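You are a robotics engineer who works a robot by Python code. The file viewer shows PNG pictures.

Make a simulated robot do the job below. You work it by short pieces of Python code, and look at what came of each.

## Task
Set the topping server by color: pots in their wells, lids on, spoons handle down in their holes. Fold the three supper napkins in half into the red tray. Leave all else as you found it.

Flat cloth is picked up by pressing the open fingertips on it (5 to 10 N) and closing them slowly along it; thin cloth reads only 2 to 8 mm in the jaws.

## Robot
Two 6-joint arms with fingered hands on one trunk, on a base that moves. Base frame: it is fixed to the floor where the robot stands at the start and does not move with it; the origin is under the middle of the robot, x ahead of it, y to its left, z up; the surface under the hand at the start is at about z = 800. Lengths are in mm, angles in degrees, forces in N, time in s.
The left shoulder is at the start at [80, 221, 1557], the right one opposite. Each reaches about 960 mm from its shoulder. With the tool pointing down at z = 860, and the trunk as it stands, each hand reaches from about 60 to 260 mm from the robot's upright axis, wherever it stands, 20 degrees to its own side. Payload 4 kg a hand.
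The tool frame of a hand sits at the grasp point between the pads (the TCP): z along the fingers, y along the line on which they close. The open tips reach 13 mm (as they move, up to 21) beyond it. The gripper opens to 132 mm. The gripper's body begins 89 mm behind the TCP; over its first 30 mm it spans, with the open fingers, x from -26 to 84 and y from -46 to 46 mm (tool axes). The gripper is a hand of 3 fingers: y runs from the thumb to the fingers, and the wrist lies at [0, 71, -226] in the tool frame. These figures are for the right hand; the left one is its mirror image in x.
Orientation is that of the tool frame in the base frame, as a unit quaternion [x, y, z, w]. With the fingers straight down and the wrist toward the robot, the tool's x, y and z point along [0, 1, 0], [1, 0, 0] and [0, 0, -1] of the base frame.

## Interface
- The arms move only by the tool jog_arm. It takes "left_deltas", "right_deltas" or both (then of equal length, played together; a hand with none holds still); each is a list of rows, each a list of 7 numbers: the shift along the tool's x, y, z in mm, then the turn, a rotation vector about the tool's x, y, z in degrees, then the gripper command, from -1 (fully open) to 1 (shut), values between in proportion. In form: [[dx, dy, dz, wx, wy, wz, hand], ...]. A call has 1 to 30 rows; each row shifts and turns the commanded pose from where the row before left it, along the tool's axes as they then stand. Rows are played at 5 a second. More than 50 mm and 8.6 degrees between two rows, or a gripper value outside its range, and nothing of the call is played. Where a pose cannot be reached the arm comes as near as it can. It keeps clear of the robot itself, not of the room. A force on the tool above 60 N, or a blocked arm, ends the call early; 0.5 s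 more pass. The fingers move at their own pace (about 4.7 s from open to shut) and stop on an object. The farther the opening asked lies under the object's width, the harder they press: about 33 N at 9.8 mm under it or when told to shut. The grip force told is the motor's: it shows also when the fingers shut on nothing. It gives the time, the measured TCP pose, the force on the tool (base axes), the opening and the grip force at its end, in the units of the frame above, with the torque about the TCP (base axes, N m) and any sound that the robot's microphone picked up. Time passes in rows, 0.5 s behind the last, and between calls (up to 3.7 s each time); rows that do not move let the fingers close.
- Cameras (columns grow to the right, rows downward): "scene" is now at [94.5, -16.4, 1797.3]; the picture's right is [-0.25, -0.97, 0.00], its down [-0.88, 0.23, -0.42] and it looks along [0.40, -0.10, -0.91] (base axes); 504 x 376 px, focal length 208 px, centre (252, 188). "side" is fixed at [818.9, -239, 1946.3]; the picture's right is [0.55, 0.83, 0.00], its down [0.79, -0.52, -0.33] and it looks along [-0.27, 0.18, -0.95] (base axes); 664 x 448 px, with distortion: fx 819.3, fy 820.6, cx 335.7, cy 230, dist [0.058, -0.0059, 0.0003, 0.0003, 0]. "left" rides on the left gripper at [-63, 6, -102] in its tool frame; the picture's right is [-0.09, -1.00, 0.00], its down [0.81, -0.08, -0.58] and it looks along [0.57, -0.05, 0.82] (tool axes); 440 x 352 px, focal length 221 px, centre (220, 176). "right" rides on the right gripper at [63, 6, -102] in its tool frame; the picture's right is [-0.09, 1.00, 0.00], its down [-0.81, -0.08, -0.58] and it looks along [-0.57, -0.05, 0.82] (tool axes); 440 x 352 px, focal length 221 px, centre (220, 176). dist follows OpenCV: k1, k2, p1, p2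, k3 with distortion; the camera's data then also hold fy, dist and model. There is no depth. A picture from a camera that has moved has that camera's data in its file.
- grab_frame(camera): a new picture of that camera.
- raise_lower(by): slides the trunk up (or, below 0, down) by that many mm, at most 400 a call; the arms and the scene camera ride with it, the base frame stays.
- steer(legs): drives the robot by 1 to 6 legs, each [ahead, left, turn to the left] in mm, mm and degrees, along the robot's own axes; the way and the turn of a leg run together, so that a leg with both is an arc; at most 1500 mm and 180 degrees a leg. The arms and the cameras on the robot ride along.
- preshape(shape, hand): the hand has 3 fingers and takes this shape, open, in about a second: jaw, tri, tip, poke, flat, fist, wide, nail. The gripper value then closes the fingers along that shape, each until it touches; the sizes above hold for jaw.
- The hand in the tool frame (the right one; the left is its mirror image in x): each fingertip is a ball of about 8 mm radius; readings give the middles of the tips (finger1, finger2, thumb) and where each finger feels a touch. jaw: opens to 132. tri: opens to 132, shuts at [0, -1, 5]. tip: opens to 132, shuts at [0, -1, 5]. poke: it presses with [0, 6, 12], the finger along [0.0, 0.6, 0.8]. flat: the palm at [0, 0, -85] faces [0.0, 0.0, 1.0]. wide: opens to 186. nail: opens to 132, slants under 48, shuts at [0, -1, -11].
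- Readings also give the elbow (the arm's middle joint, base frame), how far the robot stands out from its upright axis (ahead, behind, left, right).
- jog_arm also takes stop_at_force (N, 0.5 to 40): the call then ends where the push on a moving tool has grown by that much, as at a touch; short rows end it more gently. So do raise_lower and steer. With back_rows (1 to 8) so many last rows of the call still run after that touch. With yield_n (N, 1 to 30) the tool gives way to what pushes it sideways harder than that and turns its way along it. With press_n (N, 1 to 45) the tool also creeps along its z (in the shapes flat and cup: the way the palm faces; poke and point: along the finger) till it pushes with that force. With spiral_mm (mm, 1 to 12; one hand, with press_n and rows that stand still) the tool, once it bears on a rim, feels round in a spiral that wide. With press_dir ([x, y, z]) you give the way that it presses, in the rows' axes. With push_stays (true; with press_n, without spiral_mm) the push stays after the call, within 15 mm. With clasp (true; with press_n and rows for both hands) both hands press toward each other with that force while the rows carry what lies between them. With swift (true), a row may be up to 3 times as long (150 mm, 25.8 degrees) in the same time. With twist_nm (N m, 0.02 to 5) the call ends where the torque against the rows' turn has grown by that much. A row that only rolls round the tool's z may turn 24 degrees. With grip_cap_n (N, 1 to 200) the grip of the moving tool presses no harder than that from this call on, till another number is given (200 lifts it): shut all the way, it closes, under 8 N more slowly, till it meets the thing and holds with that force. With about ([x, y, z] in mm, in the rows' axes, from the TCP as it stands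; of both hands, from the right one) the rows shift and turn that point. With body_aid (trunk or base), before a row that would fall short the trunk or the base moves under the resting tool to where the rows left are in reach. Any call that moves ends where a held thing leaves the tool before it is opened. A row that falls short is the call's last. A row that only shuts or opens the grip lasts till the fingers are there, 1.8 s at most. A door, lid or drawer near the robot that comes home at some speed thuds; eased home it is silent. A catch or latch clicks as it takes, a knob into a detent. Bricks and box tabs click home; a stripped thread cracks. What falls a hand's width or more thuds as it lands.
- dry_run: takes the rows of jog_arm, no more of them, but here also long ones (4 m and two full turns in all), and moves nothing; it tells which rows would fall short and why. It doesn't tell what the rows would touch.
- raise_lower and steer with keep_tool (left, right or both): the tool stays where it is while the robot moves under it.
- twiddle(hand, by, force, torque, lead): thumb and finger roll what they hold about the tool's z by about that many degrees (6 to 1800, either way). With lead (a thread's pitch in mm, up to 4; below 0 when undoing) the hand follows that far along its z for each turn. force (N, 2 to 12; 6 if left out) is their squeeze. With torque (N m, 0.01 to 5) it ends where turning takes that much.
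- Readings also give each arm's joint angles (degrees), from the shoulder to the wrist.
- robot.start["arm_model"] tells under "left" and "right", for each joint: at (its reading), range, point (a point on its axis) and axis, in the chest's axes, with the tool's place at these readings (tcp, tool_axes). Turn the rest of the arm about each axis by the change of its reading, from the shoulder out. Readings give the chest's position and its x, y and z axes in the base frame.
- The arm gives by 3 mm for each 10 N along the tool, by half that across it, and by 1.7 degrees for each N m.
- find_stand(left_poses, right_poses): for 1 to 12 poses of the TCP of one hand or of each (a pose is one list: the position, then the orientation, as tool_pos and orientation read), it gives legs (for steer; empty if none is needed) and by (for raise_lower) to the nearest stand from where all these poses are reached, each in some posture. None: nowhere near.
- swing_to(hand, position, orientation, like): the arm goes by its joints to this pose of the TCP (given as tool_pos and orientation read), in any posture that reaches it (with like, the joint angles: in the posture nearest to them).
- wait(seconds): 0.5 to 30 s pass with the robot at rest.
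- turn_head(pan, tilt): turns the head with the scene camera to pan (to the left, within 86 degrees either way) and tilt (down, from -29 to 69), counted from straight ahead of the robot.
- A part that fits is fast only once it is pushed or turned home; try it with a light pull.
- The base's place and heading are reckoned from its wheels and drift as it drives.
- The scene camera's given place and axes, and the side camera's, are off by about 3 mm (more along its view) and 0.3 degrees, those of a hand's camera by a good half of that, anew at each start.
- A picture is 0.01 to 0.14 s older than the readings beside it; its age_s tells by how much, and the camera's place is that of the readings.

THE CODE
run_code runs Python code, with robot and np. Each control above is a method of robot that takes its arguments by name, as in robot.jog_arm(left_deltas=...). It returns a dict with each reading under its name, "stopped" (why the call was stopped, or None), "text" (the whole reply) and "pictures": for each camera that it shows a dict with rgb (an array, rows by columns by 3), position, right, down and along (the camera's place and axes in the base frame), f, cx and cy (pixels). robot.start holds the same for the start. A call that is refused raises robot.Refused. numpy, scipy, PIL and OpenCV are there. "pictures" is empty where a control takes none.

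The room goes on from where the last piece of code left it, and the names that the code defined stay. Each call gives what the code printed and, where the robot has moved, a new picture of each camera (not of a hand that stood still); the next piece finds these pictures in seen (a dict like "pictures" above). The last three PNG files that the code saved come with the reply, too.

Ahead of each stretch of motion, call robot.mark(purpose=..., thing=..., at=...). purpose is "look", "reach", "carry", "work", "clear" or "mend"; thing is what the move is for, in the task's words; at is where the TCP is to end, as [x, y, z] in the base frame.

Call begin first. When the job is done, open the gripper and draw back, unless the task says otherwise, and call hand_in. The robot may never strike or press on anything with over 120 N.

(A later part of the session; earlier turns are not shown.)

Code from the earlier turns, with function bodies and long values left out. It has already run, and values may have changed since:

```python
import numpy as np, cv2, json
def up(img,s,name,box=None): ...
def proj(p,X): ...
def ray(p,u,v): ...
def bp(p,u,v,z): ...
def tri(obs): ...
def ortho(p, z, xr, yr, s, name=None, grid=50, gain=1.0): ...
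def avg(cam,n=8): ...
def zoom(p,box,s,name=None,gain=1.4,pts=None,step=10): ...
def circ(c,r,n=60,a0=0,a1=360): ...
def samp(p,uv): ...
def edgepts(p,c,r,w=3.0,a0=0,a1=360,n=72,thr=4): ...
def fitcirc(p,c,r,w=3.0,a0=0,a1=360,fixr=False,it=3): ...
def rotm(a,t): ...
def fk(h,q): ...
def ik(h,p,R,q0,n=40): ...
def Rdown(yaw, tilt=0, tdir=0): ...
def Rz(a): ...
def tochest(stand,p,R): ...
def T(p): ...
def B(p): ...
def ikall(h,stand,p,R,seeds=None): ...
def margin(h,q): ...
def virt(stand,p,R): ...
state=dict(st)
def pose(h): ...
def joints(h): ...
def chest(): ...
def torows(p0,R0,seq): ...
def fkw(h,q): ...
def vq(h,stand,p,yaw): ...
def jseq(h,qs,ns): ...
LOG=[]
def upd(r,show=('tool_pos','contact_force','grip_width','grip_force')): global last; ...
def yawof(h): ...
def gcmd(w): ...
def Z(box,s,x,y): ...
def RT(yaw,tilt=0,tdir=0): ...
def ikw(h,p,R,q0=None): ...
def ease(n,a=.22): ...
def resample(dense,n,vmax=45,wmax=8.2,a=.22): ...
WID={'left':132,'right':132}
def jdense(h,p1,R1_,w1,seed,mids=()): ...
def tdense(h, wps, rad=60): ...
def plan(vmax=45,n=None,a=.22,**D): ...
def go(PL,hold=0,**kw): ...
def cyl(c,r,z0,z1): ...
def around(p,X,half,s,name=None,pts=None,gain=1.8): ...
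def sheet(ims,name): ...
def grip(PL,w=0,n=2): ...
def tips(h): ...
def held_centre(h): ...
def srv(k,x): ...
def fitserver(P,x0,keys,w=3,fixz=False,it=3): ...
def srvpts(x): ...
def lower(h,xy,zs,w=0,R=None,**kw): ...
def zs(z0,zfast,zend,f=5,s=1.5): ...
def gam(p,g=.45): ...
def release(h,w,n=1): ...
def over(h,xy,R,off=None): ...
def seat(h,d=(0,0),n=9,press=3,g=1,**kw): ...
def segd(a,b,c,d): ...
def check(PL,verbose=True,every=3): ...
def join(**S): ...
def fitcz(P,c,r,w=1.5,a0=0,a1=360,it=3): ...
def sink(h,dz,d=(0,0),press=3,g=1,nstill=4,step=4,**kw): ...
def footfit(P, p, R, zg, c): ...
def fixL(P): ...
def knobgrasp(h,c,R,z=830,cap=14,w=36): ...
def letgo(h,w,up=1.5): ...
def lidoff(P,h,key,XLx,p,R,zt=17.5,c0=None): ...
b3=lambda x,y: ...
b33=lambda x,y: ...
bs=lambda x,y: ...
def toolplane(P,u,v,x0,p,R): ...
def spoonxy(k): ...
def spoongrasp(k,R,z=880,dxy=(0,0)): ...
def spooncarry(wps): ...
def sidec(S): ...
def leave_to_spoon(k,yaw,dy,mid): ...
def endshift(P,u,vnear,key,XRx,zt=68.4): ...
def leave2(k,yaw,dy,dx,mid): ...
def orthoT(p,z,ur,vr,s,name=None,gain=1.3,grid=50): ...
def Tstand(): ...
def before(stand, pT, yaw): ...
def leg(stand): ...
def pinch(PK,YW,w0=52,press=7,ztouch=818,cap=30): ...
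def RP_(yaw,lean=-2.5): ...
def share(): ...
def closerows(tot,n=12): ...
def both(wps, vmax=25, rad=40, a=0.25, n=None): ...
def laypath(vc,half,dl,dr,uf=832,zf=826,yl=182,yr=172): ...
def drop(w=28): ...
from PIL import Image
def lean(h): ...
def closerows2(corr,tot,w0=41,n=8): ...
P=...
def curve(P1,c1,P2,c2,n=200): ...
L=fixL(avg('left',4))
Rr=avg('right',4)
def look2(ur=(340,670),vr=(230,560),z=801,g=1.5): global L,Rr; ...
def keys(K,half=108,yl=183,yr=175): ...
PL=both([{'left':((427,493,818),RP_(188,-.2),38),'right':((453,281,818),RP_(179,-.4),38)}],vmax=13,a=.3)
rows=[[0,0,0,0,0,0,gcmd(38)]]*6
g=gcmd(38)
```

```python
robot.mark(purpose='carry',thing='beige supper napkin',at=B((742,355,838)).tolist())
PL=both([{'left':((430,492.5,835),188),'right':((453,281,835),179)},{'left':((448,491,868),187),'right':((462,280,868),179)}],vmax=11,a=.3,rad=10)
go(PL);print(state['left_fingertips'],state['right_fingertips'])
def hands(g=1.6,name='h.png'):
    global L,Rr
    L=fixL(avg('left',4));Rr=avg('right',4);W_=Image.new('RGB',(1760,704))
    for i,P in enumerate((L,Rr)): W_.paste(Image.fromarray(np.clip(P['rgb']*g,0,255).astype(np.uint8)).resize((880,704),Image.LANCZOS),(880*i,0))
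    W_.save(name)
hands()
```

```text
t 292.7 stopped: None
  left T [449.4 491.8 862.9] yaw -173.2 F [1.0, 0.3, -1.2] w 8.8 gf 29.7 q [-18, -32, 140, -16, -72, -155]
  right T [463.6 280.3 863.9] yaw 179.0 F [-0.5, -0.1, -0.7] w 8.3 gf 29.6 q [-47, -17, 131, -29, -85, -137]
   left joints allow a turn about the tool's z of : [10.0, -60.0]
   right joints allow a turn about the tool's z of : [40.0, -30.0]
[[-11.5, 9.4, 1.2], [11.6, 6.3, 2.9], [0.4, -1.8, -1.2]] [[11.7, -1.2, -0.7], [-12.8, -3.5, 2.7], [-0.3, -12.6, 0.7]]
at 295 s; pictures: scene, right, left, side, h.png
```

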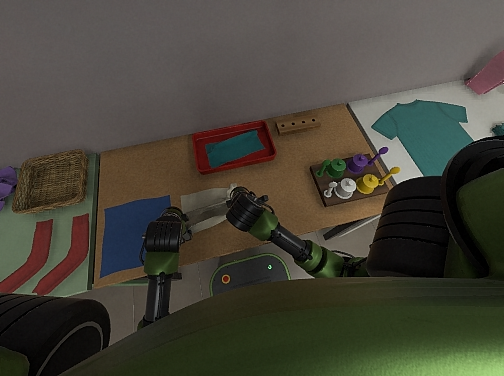

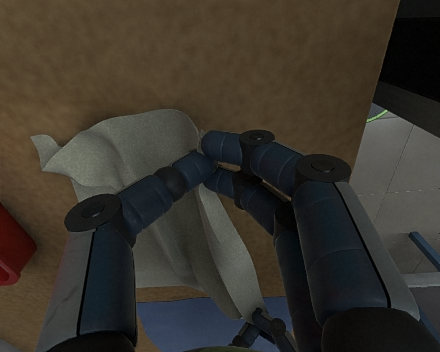

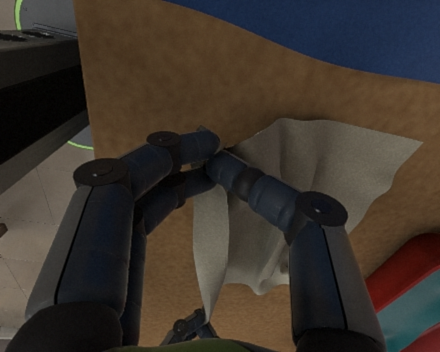

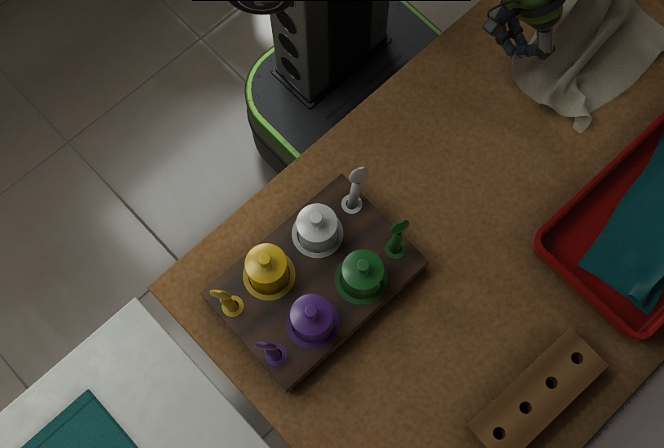

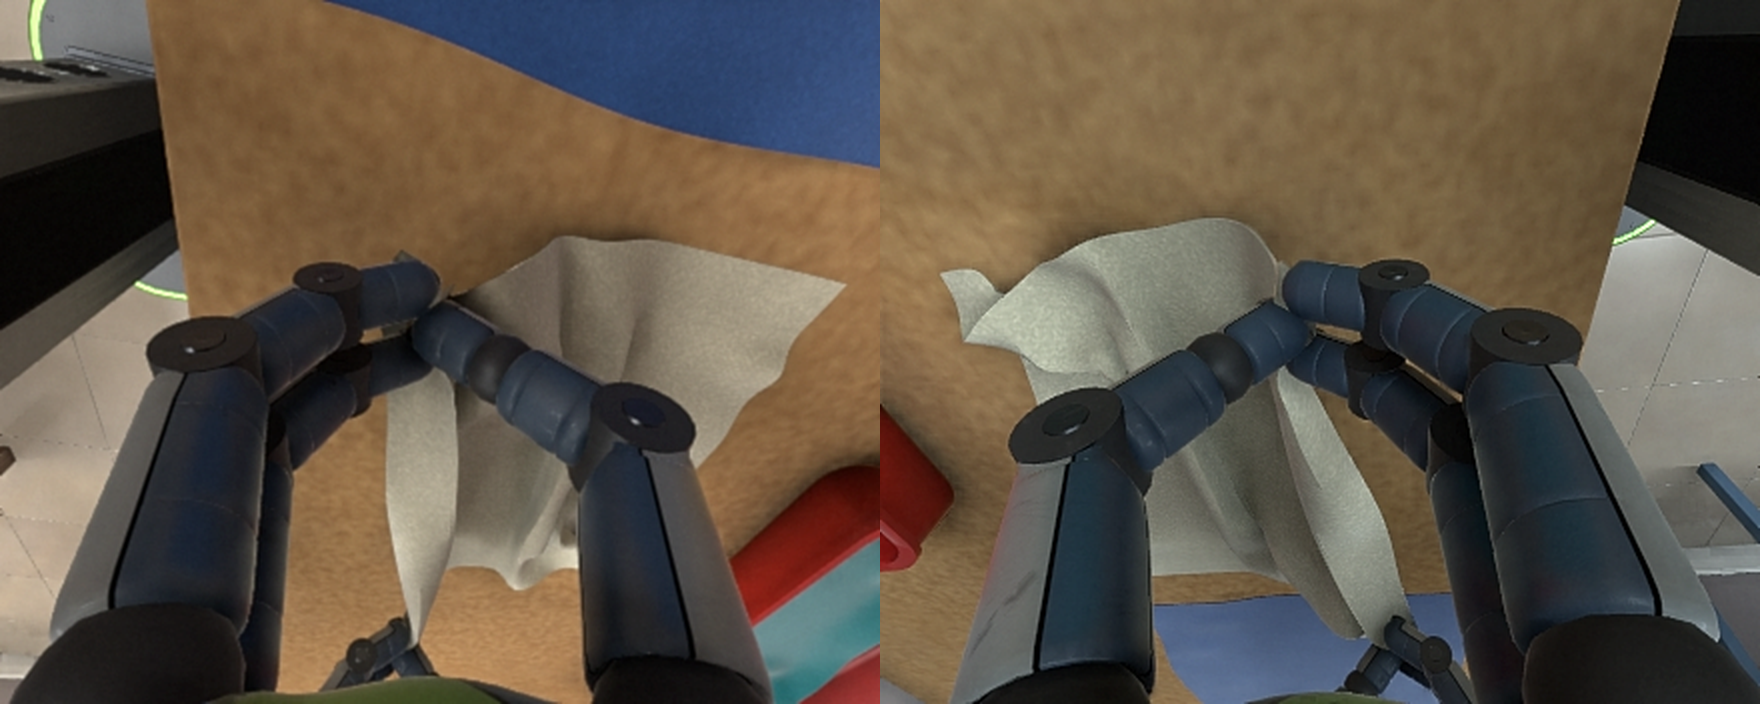

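```python
def pair(u,v,z,ln,yl=184,yr=171,half=105.5,dl=3,dr=-7.5,w=0,dzl=0):
    return {'left':((u+dl,v+half,z+dzl),RP_(yl,ln),w),'right':((u+dr,v-half,z),RP_(yr,ln),w)}
PL=both([pair(515,374,945,8,186,177,dl=-3),pair(605,315,1040,22,185,173),pair(670,262,1088,28),pair(722,249,1082,26)],vmax=28,rad=50)
check(PL)
```

```text
l 0 [451. 491. 866.] tilt 0 q [-18, -30, 140, -16, -73, -156] e 0.1 umax 501 elb [  63.  586. 1012.]
l 3 [478. 486. 900.] tilt 3 q [-19, -26, 143, -17, -77, -157] e 0.0 umax 524 elb [  88.  579. 1001.]
l 6 [529. 468. 961.] tilt 11 q [-21, -16, 145, -21, -82, -159] e 0.0 umax 567 elb [150. 562. 983.]
l 9 [ 583.  436. 1015.] tilt 18 q [-26, -5, 143, -26, -85, -160] e 0.0 umax 612 elb [216. 536. 978.]
l 12 [ 639.  395. 1063.] tilt 25 q [-30, 6, 138, -31, -84, -160] e 0.0 umax 659 elb [278. 500. 985.]
l 15 [ 699.  361. 1085.] tilt 27 q [-30, 15, 127, -32, -82, -160] e 0.0 umax 719 elb [ 330.  469. 1004.]
l 18 [ 725.  354. 1082.] tilt 26 q [-29, 19, 122, -30, -80, -160] e 0.0 umax 745 elb [ 349.  462. 1012.]
left rows 19 max 27.8 2.6 margin 1.9
r 0 [465. 280. 867.] tilt 0 q [-46, -16, 131, -28, -85, -138] e 0.1 umax 515 elb [166.  47. 984.]
r 3 [485. 275. 904.] tilt 4 q [-44, -14, 135, -30, -88, -142] e 0.0 umax 531 elb [175.  59. 982.]
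r 6 [528. 255. 966.] tilt 11 q [-39, -9, 140, -32, -89, -149] e 0.0 umax 565 elb [197.  82. 979.]
r 9 [ 578.  222. 1019.] tilt 19 q [-32, -4, 143, -32, -87, -156] e 0.0 umax 606 elb [223. 102. 978.]
r 12 [ 631.  182. 1065.] tilt 25 q [-23, 2, 142, -28, -84, -163] e 0.0 umax 651 elb [262. 116. 982.]
r 15 [ 690.  150. 1085.] tilt 27 q [-14, 10, 136, -21, -81, -167] e 0.0 umax 710 elb [310. 121. 992.]
r 18 [ 715.  143. 1082.] tilt 26 q [-12, 13, 132, -19, -81, -168] e 0.0 umax 734 elb [329. 121. 998.]
right rows 19 max 26.7 2.7 margin 4.2
arm-arm axis distance 174
every row is in reach
at 297 s; pictures: scene, side
```

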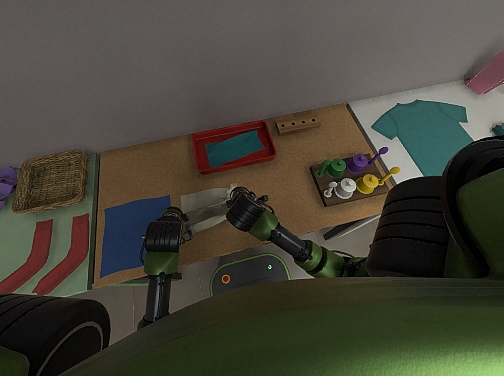

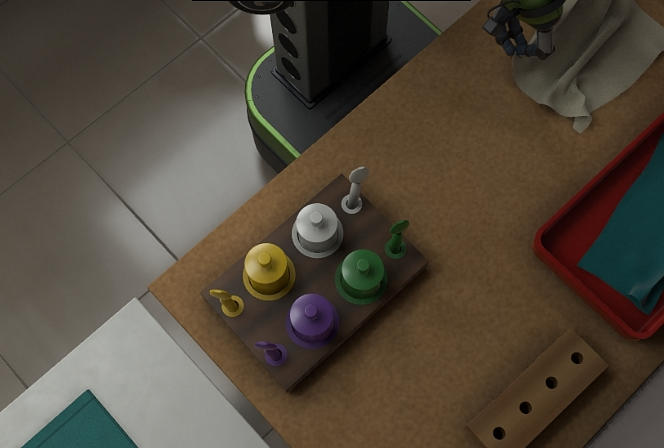

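```python
go(PL);print(state['left_fingertips'],state['right_fingertips']);hands()
C=avg('scene',6);zoom(C,(150,90,330,220),6,'zc.png',1.4);S=avg('side',4);zoom(S,(484,100,664,360),4,'z.png',1.5)
```

```text
t 302.1 stopped: None
  left T [ 724.8  355.8 1084.5] yaw -175.8 F [-0.1, 1.1, -1.6] w 8.3 gf 30.1 q [-29, 18, 124, -31, -81, -160]
  right T [ 713.3  143.5 1082.7] yaw 171.1 F [0.2, -0.3, -1.0] w 7.8 gf 30.3 q [-12, 12, 133, -20, -81, -168]
   left joints allow a turn about the tool's z of : [10.0, -70.0]
   right joints allow a turn about the tool's z of : [70.0, 0.0]
[[-12.5, 7.9, 1.8], [11.6, 6.3, 2.9], [0.4, -1.8, -1.2]] [[11.7, -1.2, -0.7], [-12.8, -3.5, 2.7], [1.0, -10.6, 0.4]]
at 309 s; pictures: scene, right, left, side, h.png, zc.png, z.png
```

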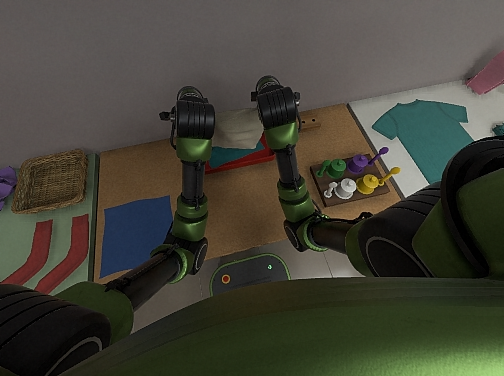

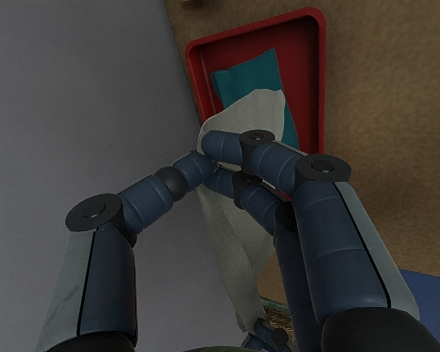

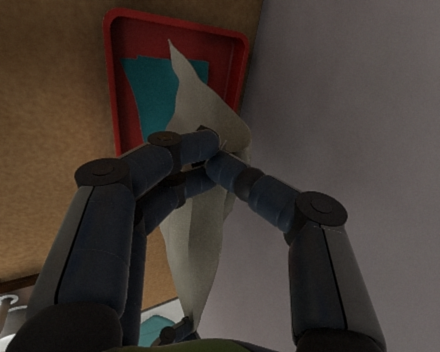

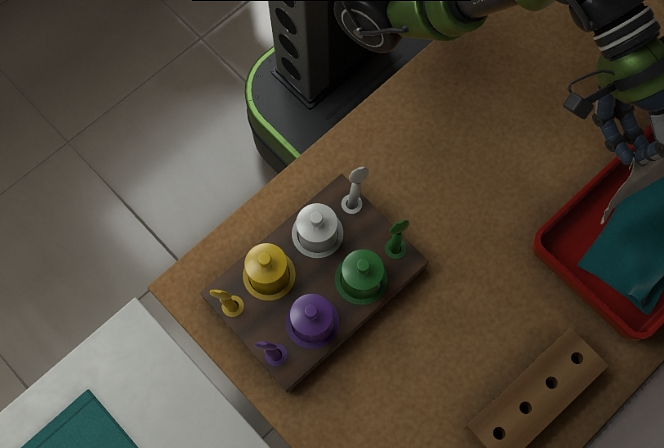

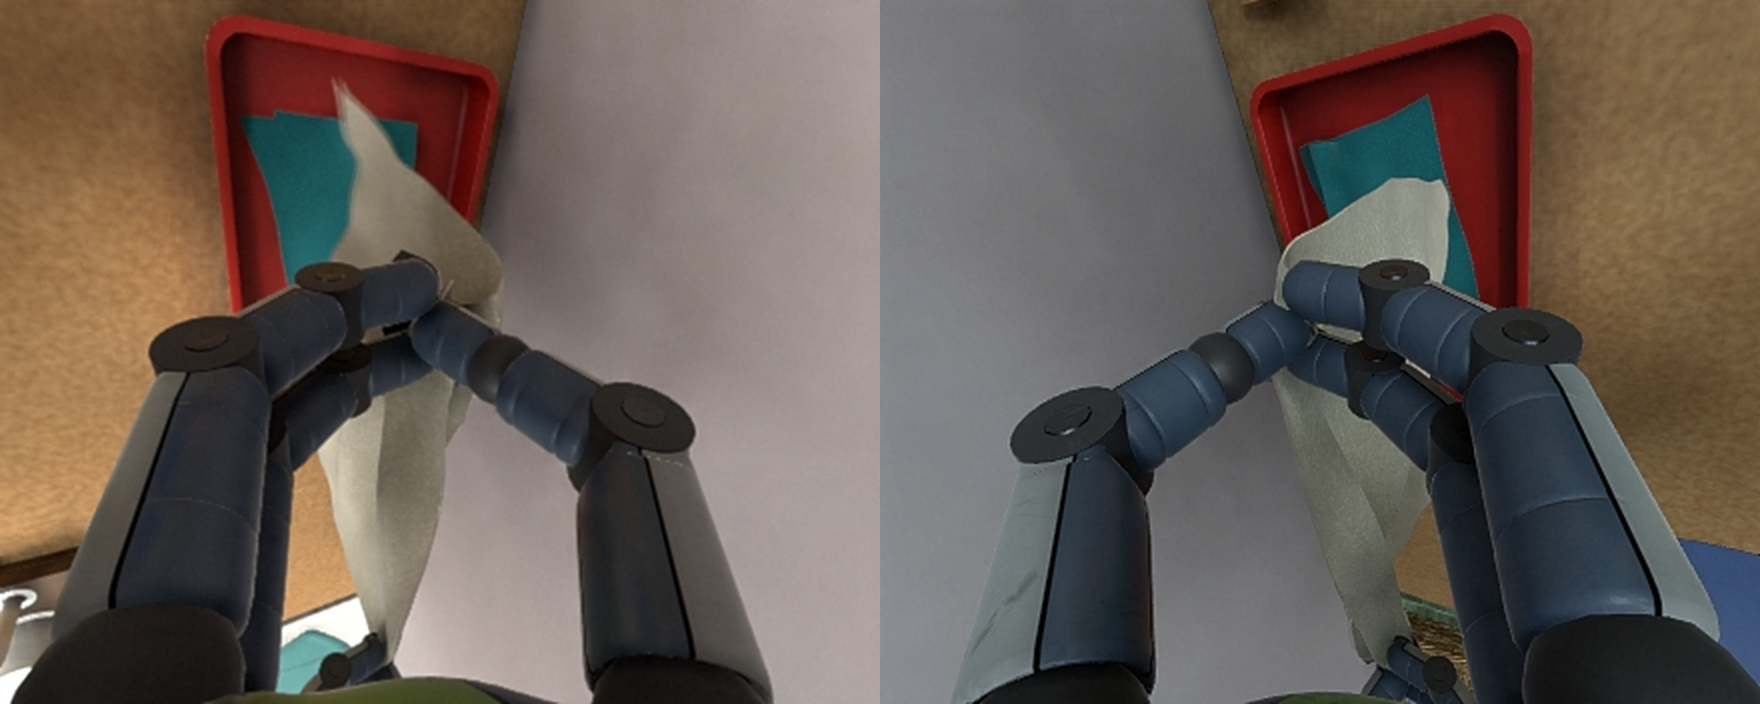

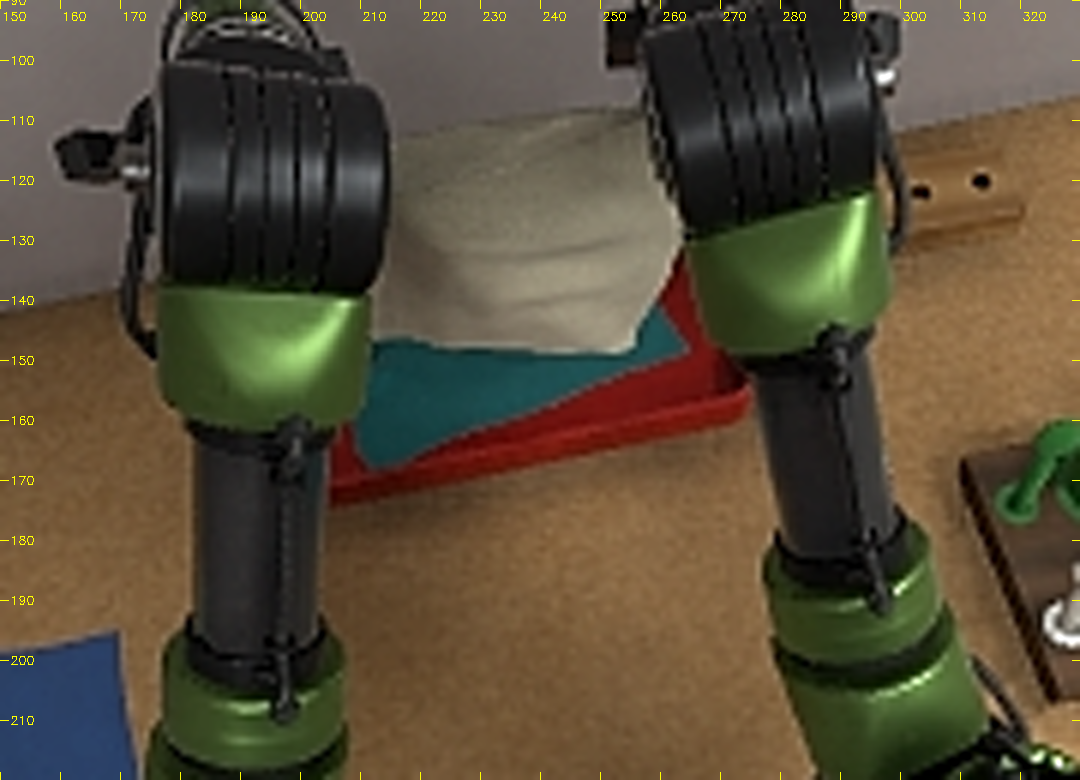

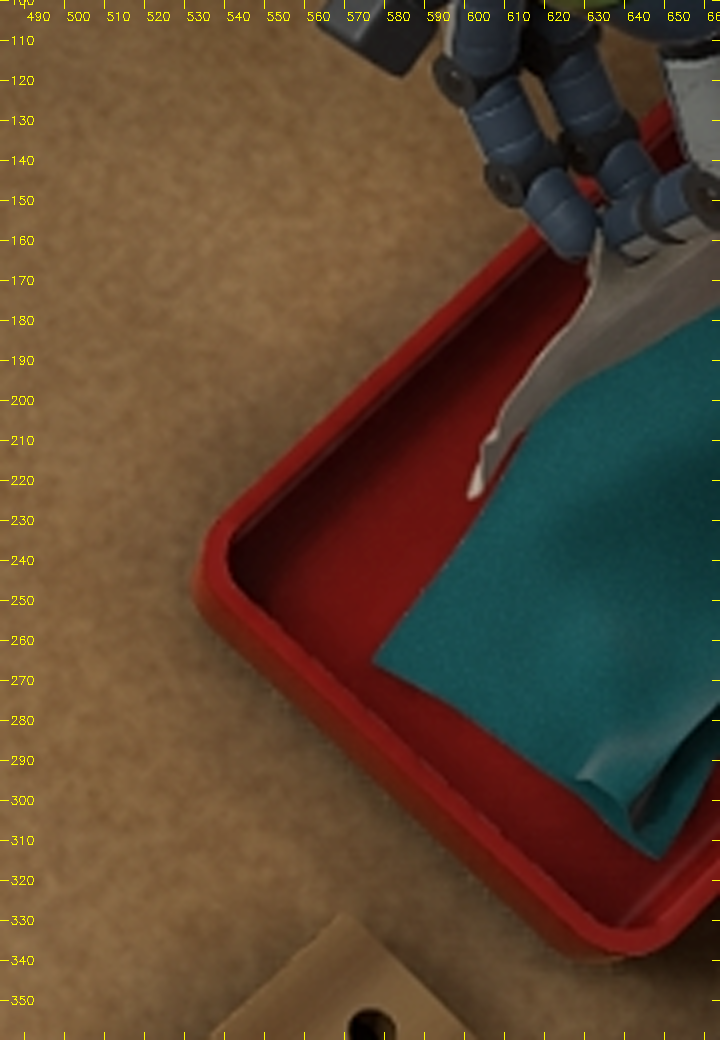

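```python
L=fixL(avg('left',8));Rr=avg('right',8);S=avg('side',8);C=avg('scene',8)
zoom(Rr,(180,50,320,230),6,'zr.png',1.8);zoom(L,(130,20,280,300),4,'zl.png',1.8);zoom(S,(580,140,664,240),10,'z.png',1.8)
```

```text
at 318 s; pictures: zr.png, zl.png, z.png
```

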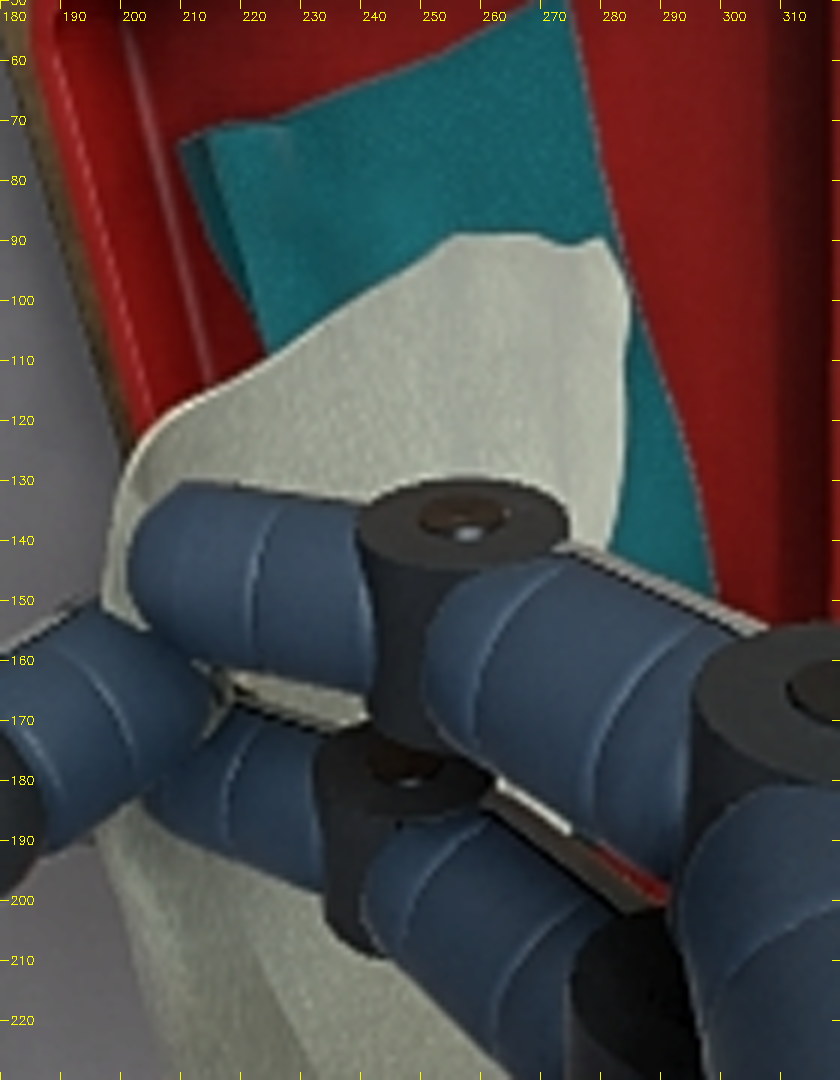

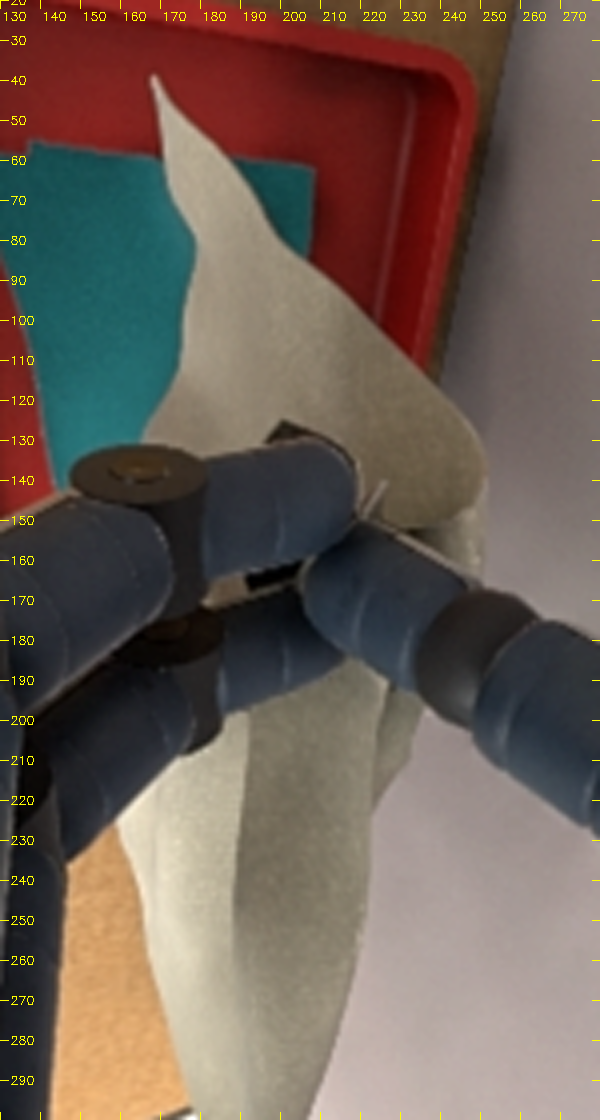

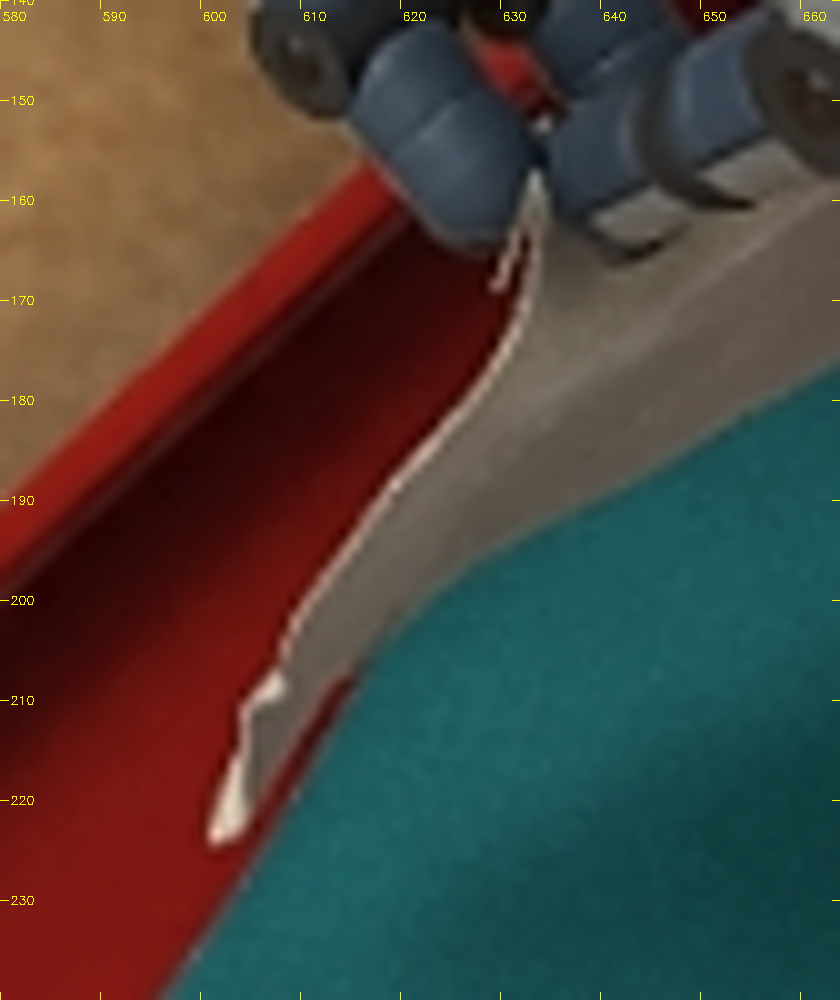

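```python
Sc=sidec(S)
for nm,o in [('R corner',[(Rr,280,90),(Sc,602,223.5),(C,255,148.5)]),('R corner2',[(Rr,280,90),(C,255,148.5)]),('R c3',[(Rr,280,90),(Sc,602,223.5)]),('R kink',[(Rr,255,89.5),(Sc,607.5,208)])]:
    X,e=tri(o);print(nm,T(X).round(1),e)
for z in (830,845,860,880): print(z,'Lcorner',T(bp(L,168.5,39,z)).round(),'R',T(bp(Rr,280,90,z)).round(),'scene edge',[T(bp(C,a,b,z)).round()[:2].tolist() for a,b in((213,146.5),(235,148),(255,148.5))])
zoom(C,(190,90,290,180),10,'zc.png',1.6);zoom(Rr,(180,180,320,352),5,'zr.png',1.8)
```

```text
R corner [735.7 160.6 859.2] [array([ 1.7, -0.8]), array([-1.7,  0.6]), array([-0.7, -0.7])]
R corner2 [736.4 159.7 856.2] [array([ 1.6, -2. ]), array([-0.6, -0.4])]
R c3 [736.7 160.3 864.5] [array([-0.1,  0.1]), array([-0.2,  0. ])]
R kink [731.1 132.  967.2] [array([ 0.8, -1.4]), array([ 1.1, -0.3])]
830 Lcorner [765. 398. 830.] R [746. 168. 830.] scene edge [[808.0, 331.0], [776.0, 238.0], [751.0, 153.0]]
845 Lcorner [761. 399. 845.] R [742. 165. 845.] scene edge [[797.0, 330.0], [765.0, 239.0], [741.0, 156.0]]
860 Lcorner [757. 400. 860.] R [738. 161. 860.] scene edge [[785.0, 330.0], [754.0, 240.0], [731.0, 159.0]]
880 Lcorner [751. 401. 880.] R [732. 157. 880.] scene edge [[770.0, 329.0], [740.0, 242.0], [717.0, 162.0]]
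at 318 s; pictures: zc.png, zr.png
```

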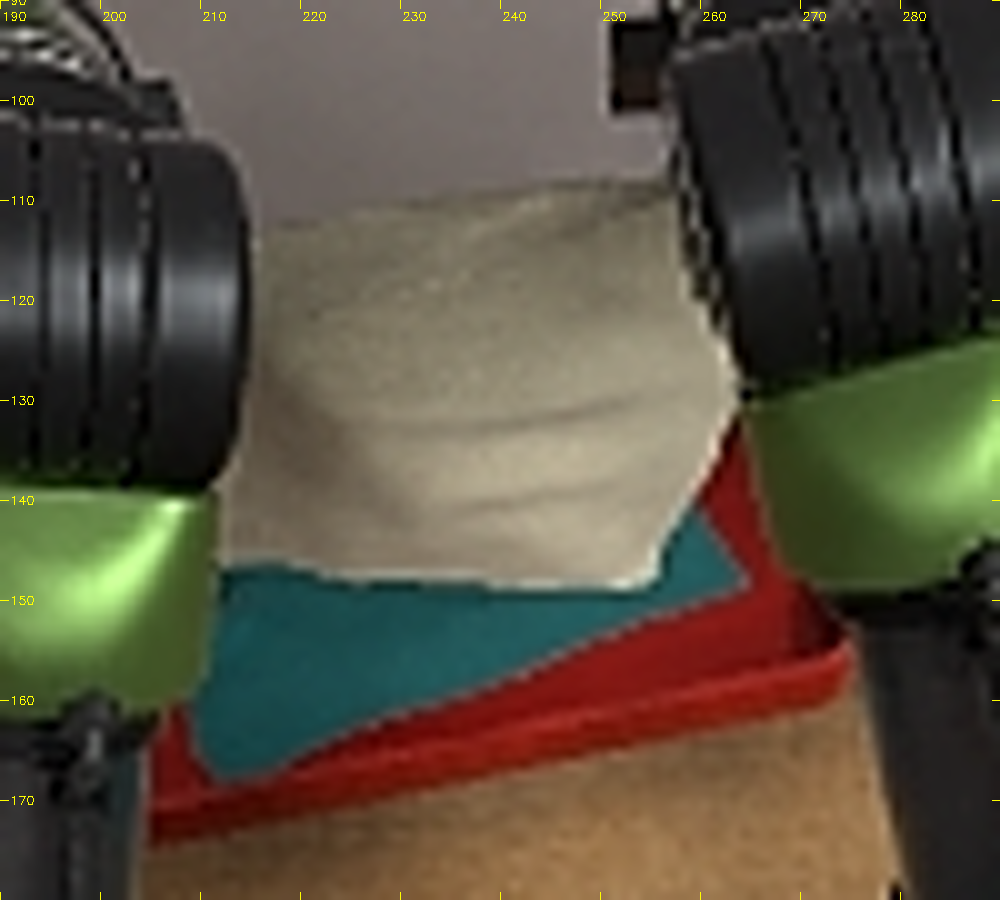

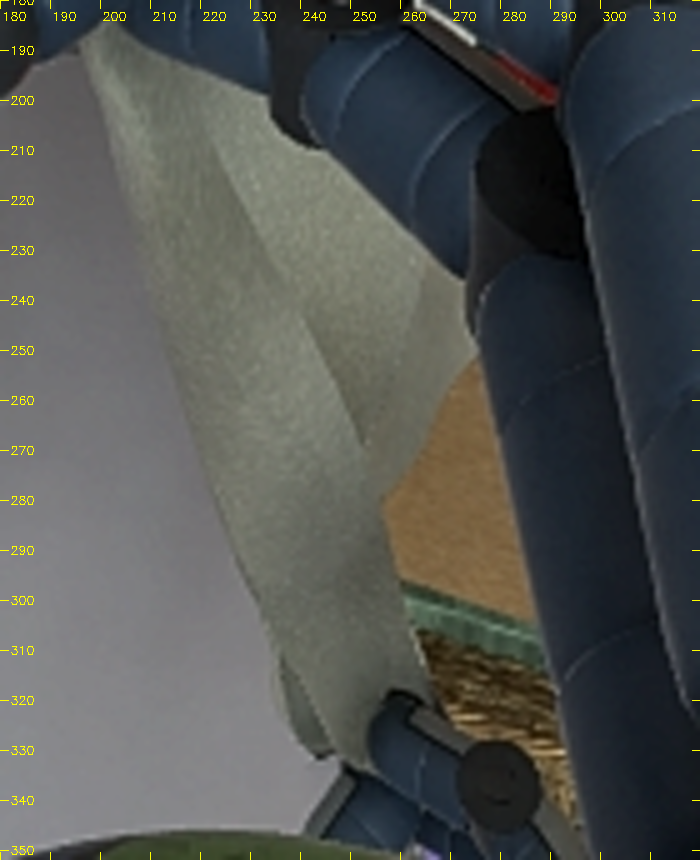

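```python
cl=[(168.5,39),(170,55),(172,68),(178,80),(177,95),(175,110),(165,130),(160,160),(158,200),(160,225),(165,250),(170,275)]
curve(C,[(212.5,146.8),(218,146.3),(226,147.5),(235,148),(245,148.8),(253,148.7)],L,cl);
cr=[(280,90),(284,97),(284.5,110),(284,125),(281.5,142),(279,180),(277,220),(275,250),(265,265),(256,280)]
curve(C,[(212.5,146.8),(218,146.3),(226,147.5),(235,148),(245,148.8),(253,148.7)],Rr,cr);
print(T(L['position']),T(Rr['position']),T(C['position']))
```

```text
(212.5, 146.8) [759.8 330.7 892.4] 0.1
(218, 146.3) [747.6 308.4 904.5] 0.0
(226, 147.5) [745.5 277.9 888.7] 0.0
(235, 148) [746.3 241.3 871.5] 0.0
(245, 148.8) [751.1 197.8 844.6] 0.4
(253, 148.7) [754.7 161.  827.4] 0.3
arc 195.2
(212.5, 146.8) [744.  329.9 913.6] 0.2
(218, 146.3) [741.3 308.3 912.9] 0.1
(226, 147.5) [741.4 278.1 894.2] 0.0
(235, 148) [738.1 242.4 883.4] 0.4
(245, 148.8) [733.5 201.3 869.3] 0.0
(253, 148.7) [741.1 164.6 846.8] 0.0
arc 182.1
[ 668.25909148  418.01828465 1176.56763123] [ 654.07116444   89.67698617 1172.7       ] [ 228.36676627  300.12464088 1595.2       ]
at 318 s; pictures: none, as the robot has not moved
```

```python
def bpv(P,a,b,v):
    o=T(P['position']);d=T(ray(P,a,b));return o+d*(v-o[1])/d[1]
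for a in [(200,126),(220,150),(240,152),(251,143),(248,128),(235,113),(215,94),(200,82),(188,62),(168.5,39)]:
    print(a,[bpv(L,*a,v).round().tolist() for v in(365,375,385,395)])
for a in [(235,312),(236,325),(242,332)]: print('R',a,[bpv(Rr,*a,v).round().tolist() for v in(340,360,380)])
zoom(L,(180,105,280,235),9,'zl.png',2.0);zoom(Rr,(215,280,295,352),12,'zr.png',1.8)
P=LOG[-2]['pictures']['left'];zoom(P,(170,100,330,240),7,'z.png',1.8)
```

```text
(200, 126) [[725.0, 365.0, 1051.0], [715.0, 375.0, 1075.0], [704.0, 385.0, 1099.0], [693.0, 395.0, 1122.0]]
(220, 150) [[724.0, 365.0, 1084.0], [713.0, 375.0, 1102.0], [703.0, 385.0, 1119.0], [692.0, 395.0, 1137.0]]
(240, 152) [[734.0, 365.0, 1088.0], [722.0, 375.0, 1105.0], [709.0, 385.0, 1122.0], [697.0, 395.0, 1138.0]]
(251, 143) [[747.0, 365.0, 1079.0], [733.0, 375.0, 1097.0], [718.0, 385.0, 1116.0], [703.0, 395.0, 1134.0]]
(248, 128) [[759.0, 365.0, 1057.0], [742.0, 375.0, 1080.0], [725.0, 385.0, 1102.0], [708.0, 395.0, 1125.0]]
(235, 113) [[766.0, 365.0, 1027.0], [748.0, 375.0, 1055.0], [729.0, 385.0, 1083.0], [711.0, 395.0, 1112.0]]
(215, 94) [[774.0, 365.0, 972.0], [754.0, 375.0, 1011.0], [734.0, 385.0, 1049.0], [714.0, 395.0, 1088.0]]
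(200, 82) [[778.0, 365.0, 923.0], [757.0, 375.0, 971.0], [736.0, 385.0, 1019.0], [716.0, 395.0, 1066.0]]
(188, 62) [[816.0, 365.0, 774.0], [788.0, 375.0, 850.0], [760.0, 385.0, 926.0], [732.0, 395.0, 1002.0]]
(168.5, 39) [[922.0, 365.0, 268.0], [874.0, 375.0, 440.0], [827.0, 385.0, 611.0], [779.0, 395.0, 782.0]]
R (235, 312) [[751.0, 340.0, 1075.0], [759.0, 360.0, 1067.0], [766.0, 380.0, 1059.0]]
R (236, 325) [[745.0, 340.0, 1086.0], [752.0, 360.0, 1079.0], [759.0, 380.0, 1073.0]]
R (242, 332) [[736.0, 340.0, 1090.0], [743.0, 360.0, 1083.0], [749.0, 380.0, 1077.0]]
Traceback (most recent call last):
  File "code131", line 7, in <module>
    P=LOG[-2]['pictures']['left'];zoom(P,(170,100,330,240),7,'z.png',1.8)
      ~~~~~~~~~~~~~~~~~~~^^^^^^^^
KeyError: 'left'
at 318 s; pictures: zl.png, zr.png
```

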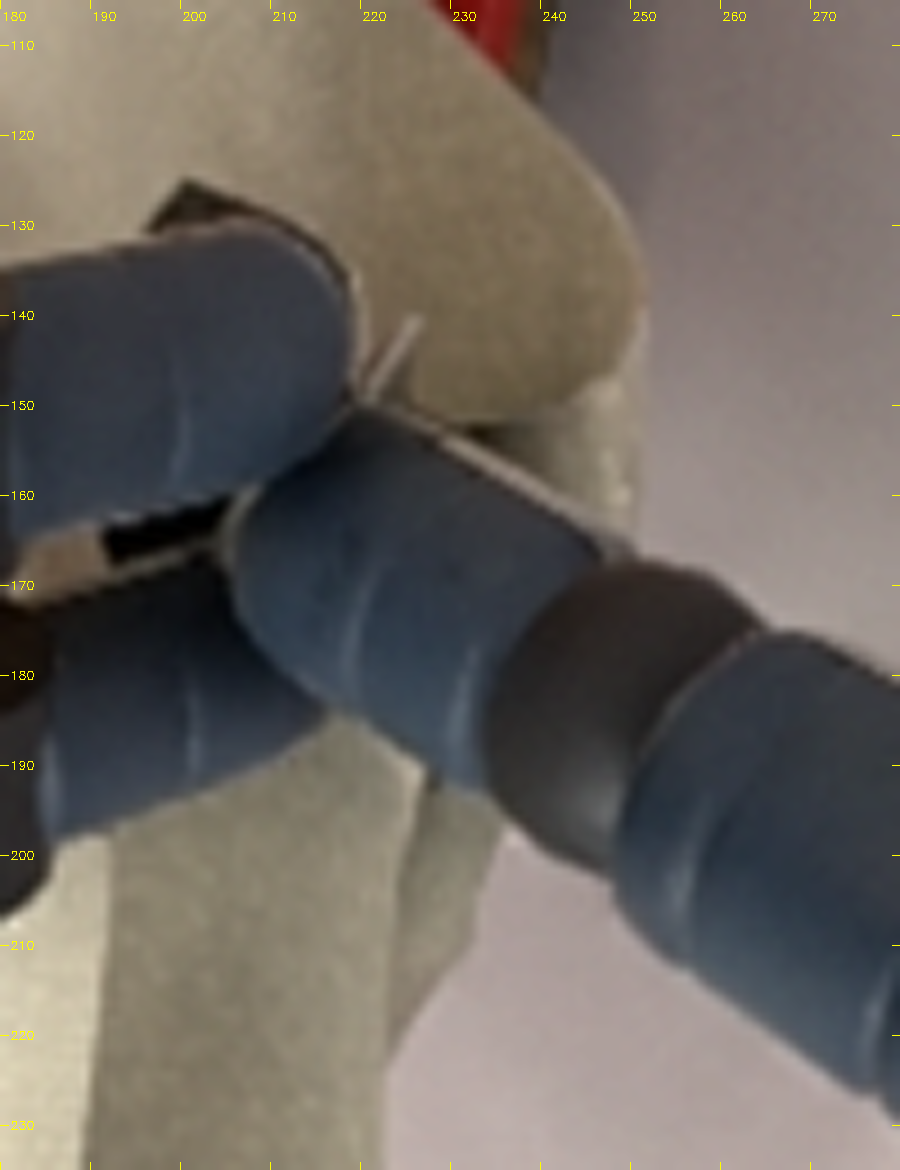

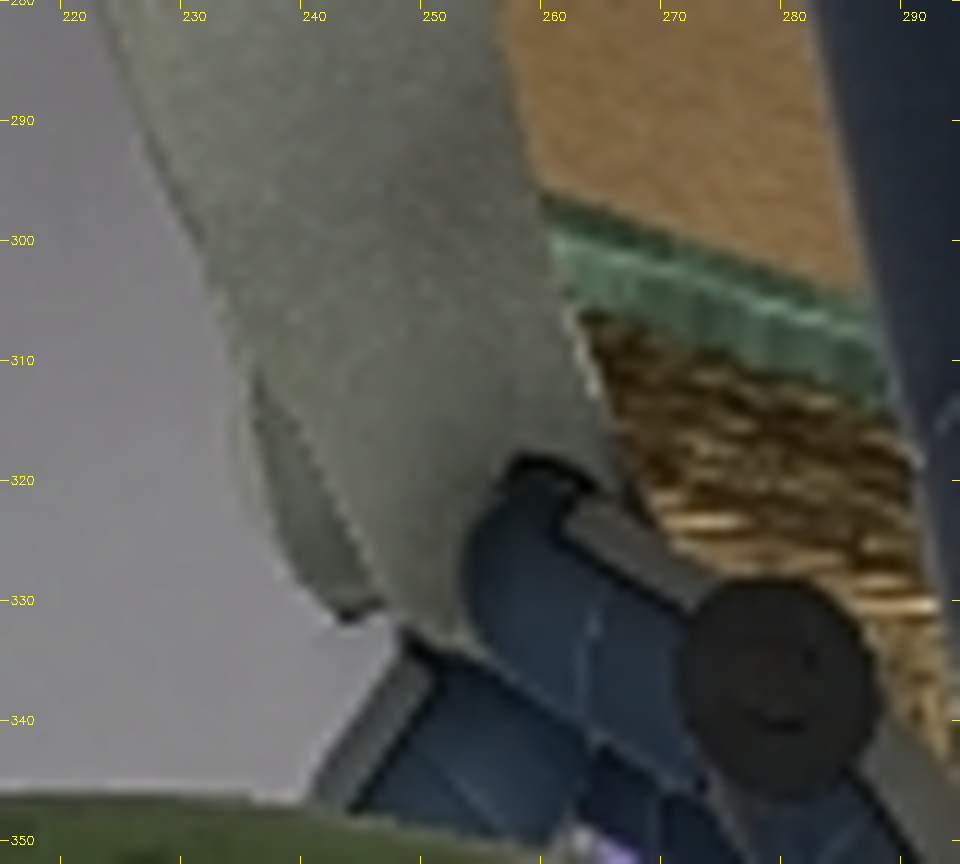

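```python
PL=both([{'left':((702,363,1003),RP_(184,20)),'right':((700,157,1048),RP_(171,22))}],vmax=16,a=.3)
check(PL,False);go(PL)
L=fixL(avg('left',6));Rr=avg('right',6);S=avg('side',4);C=avg('scene',6);Sc=sidec(S)
zoom(Rr,(160,20,340,260),4,'zr.png',1.8);zoom(L,(100,0,290,260),4,'zl.png',1.8);zoom(C,(180,95,300,185),9,'zc.png',1.6)
```

```text
left rows 8 max 15.0 1.1 margin 12.4
right rows 8 max 7.0 0.8 margin 4.3
arm-arm axis distance 175
every row is in reach
t 320.2 stopped: None
  left T [ 701.2  363.5 1003.1] yaw -175.9 F [0.1, 1.0, -0.9] w 8.3 gf 30.4 q [-28, 10, 121, -29, -78, -156]
  right T [ 700.   156.8 1048.2] yaw 171.0 F [0.0, 1.1, -0.8] w 7.7 gf 30.2 q [-14, 9, 132, -20, -81, -165]
   left joints allow a turn about the tool's z of : [10.0, -70.0]
   right joints allow a turn about the tool's z of : [70.0, 0.0]
at 323 s; pictures: scene, right, left, side, zr.png, zl.png, zc.png
```

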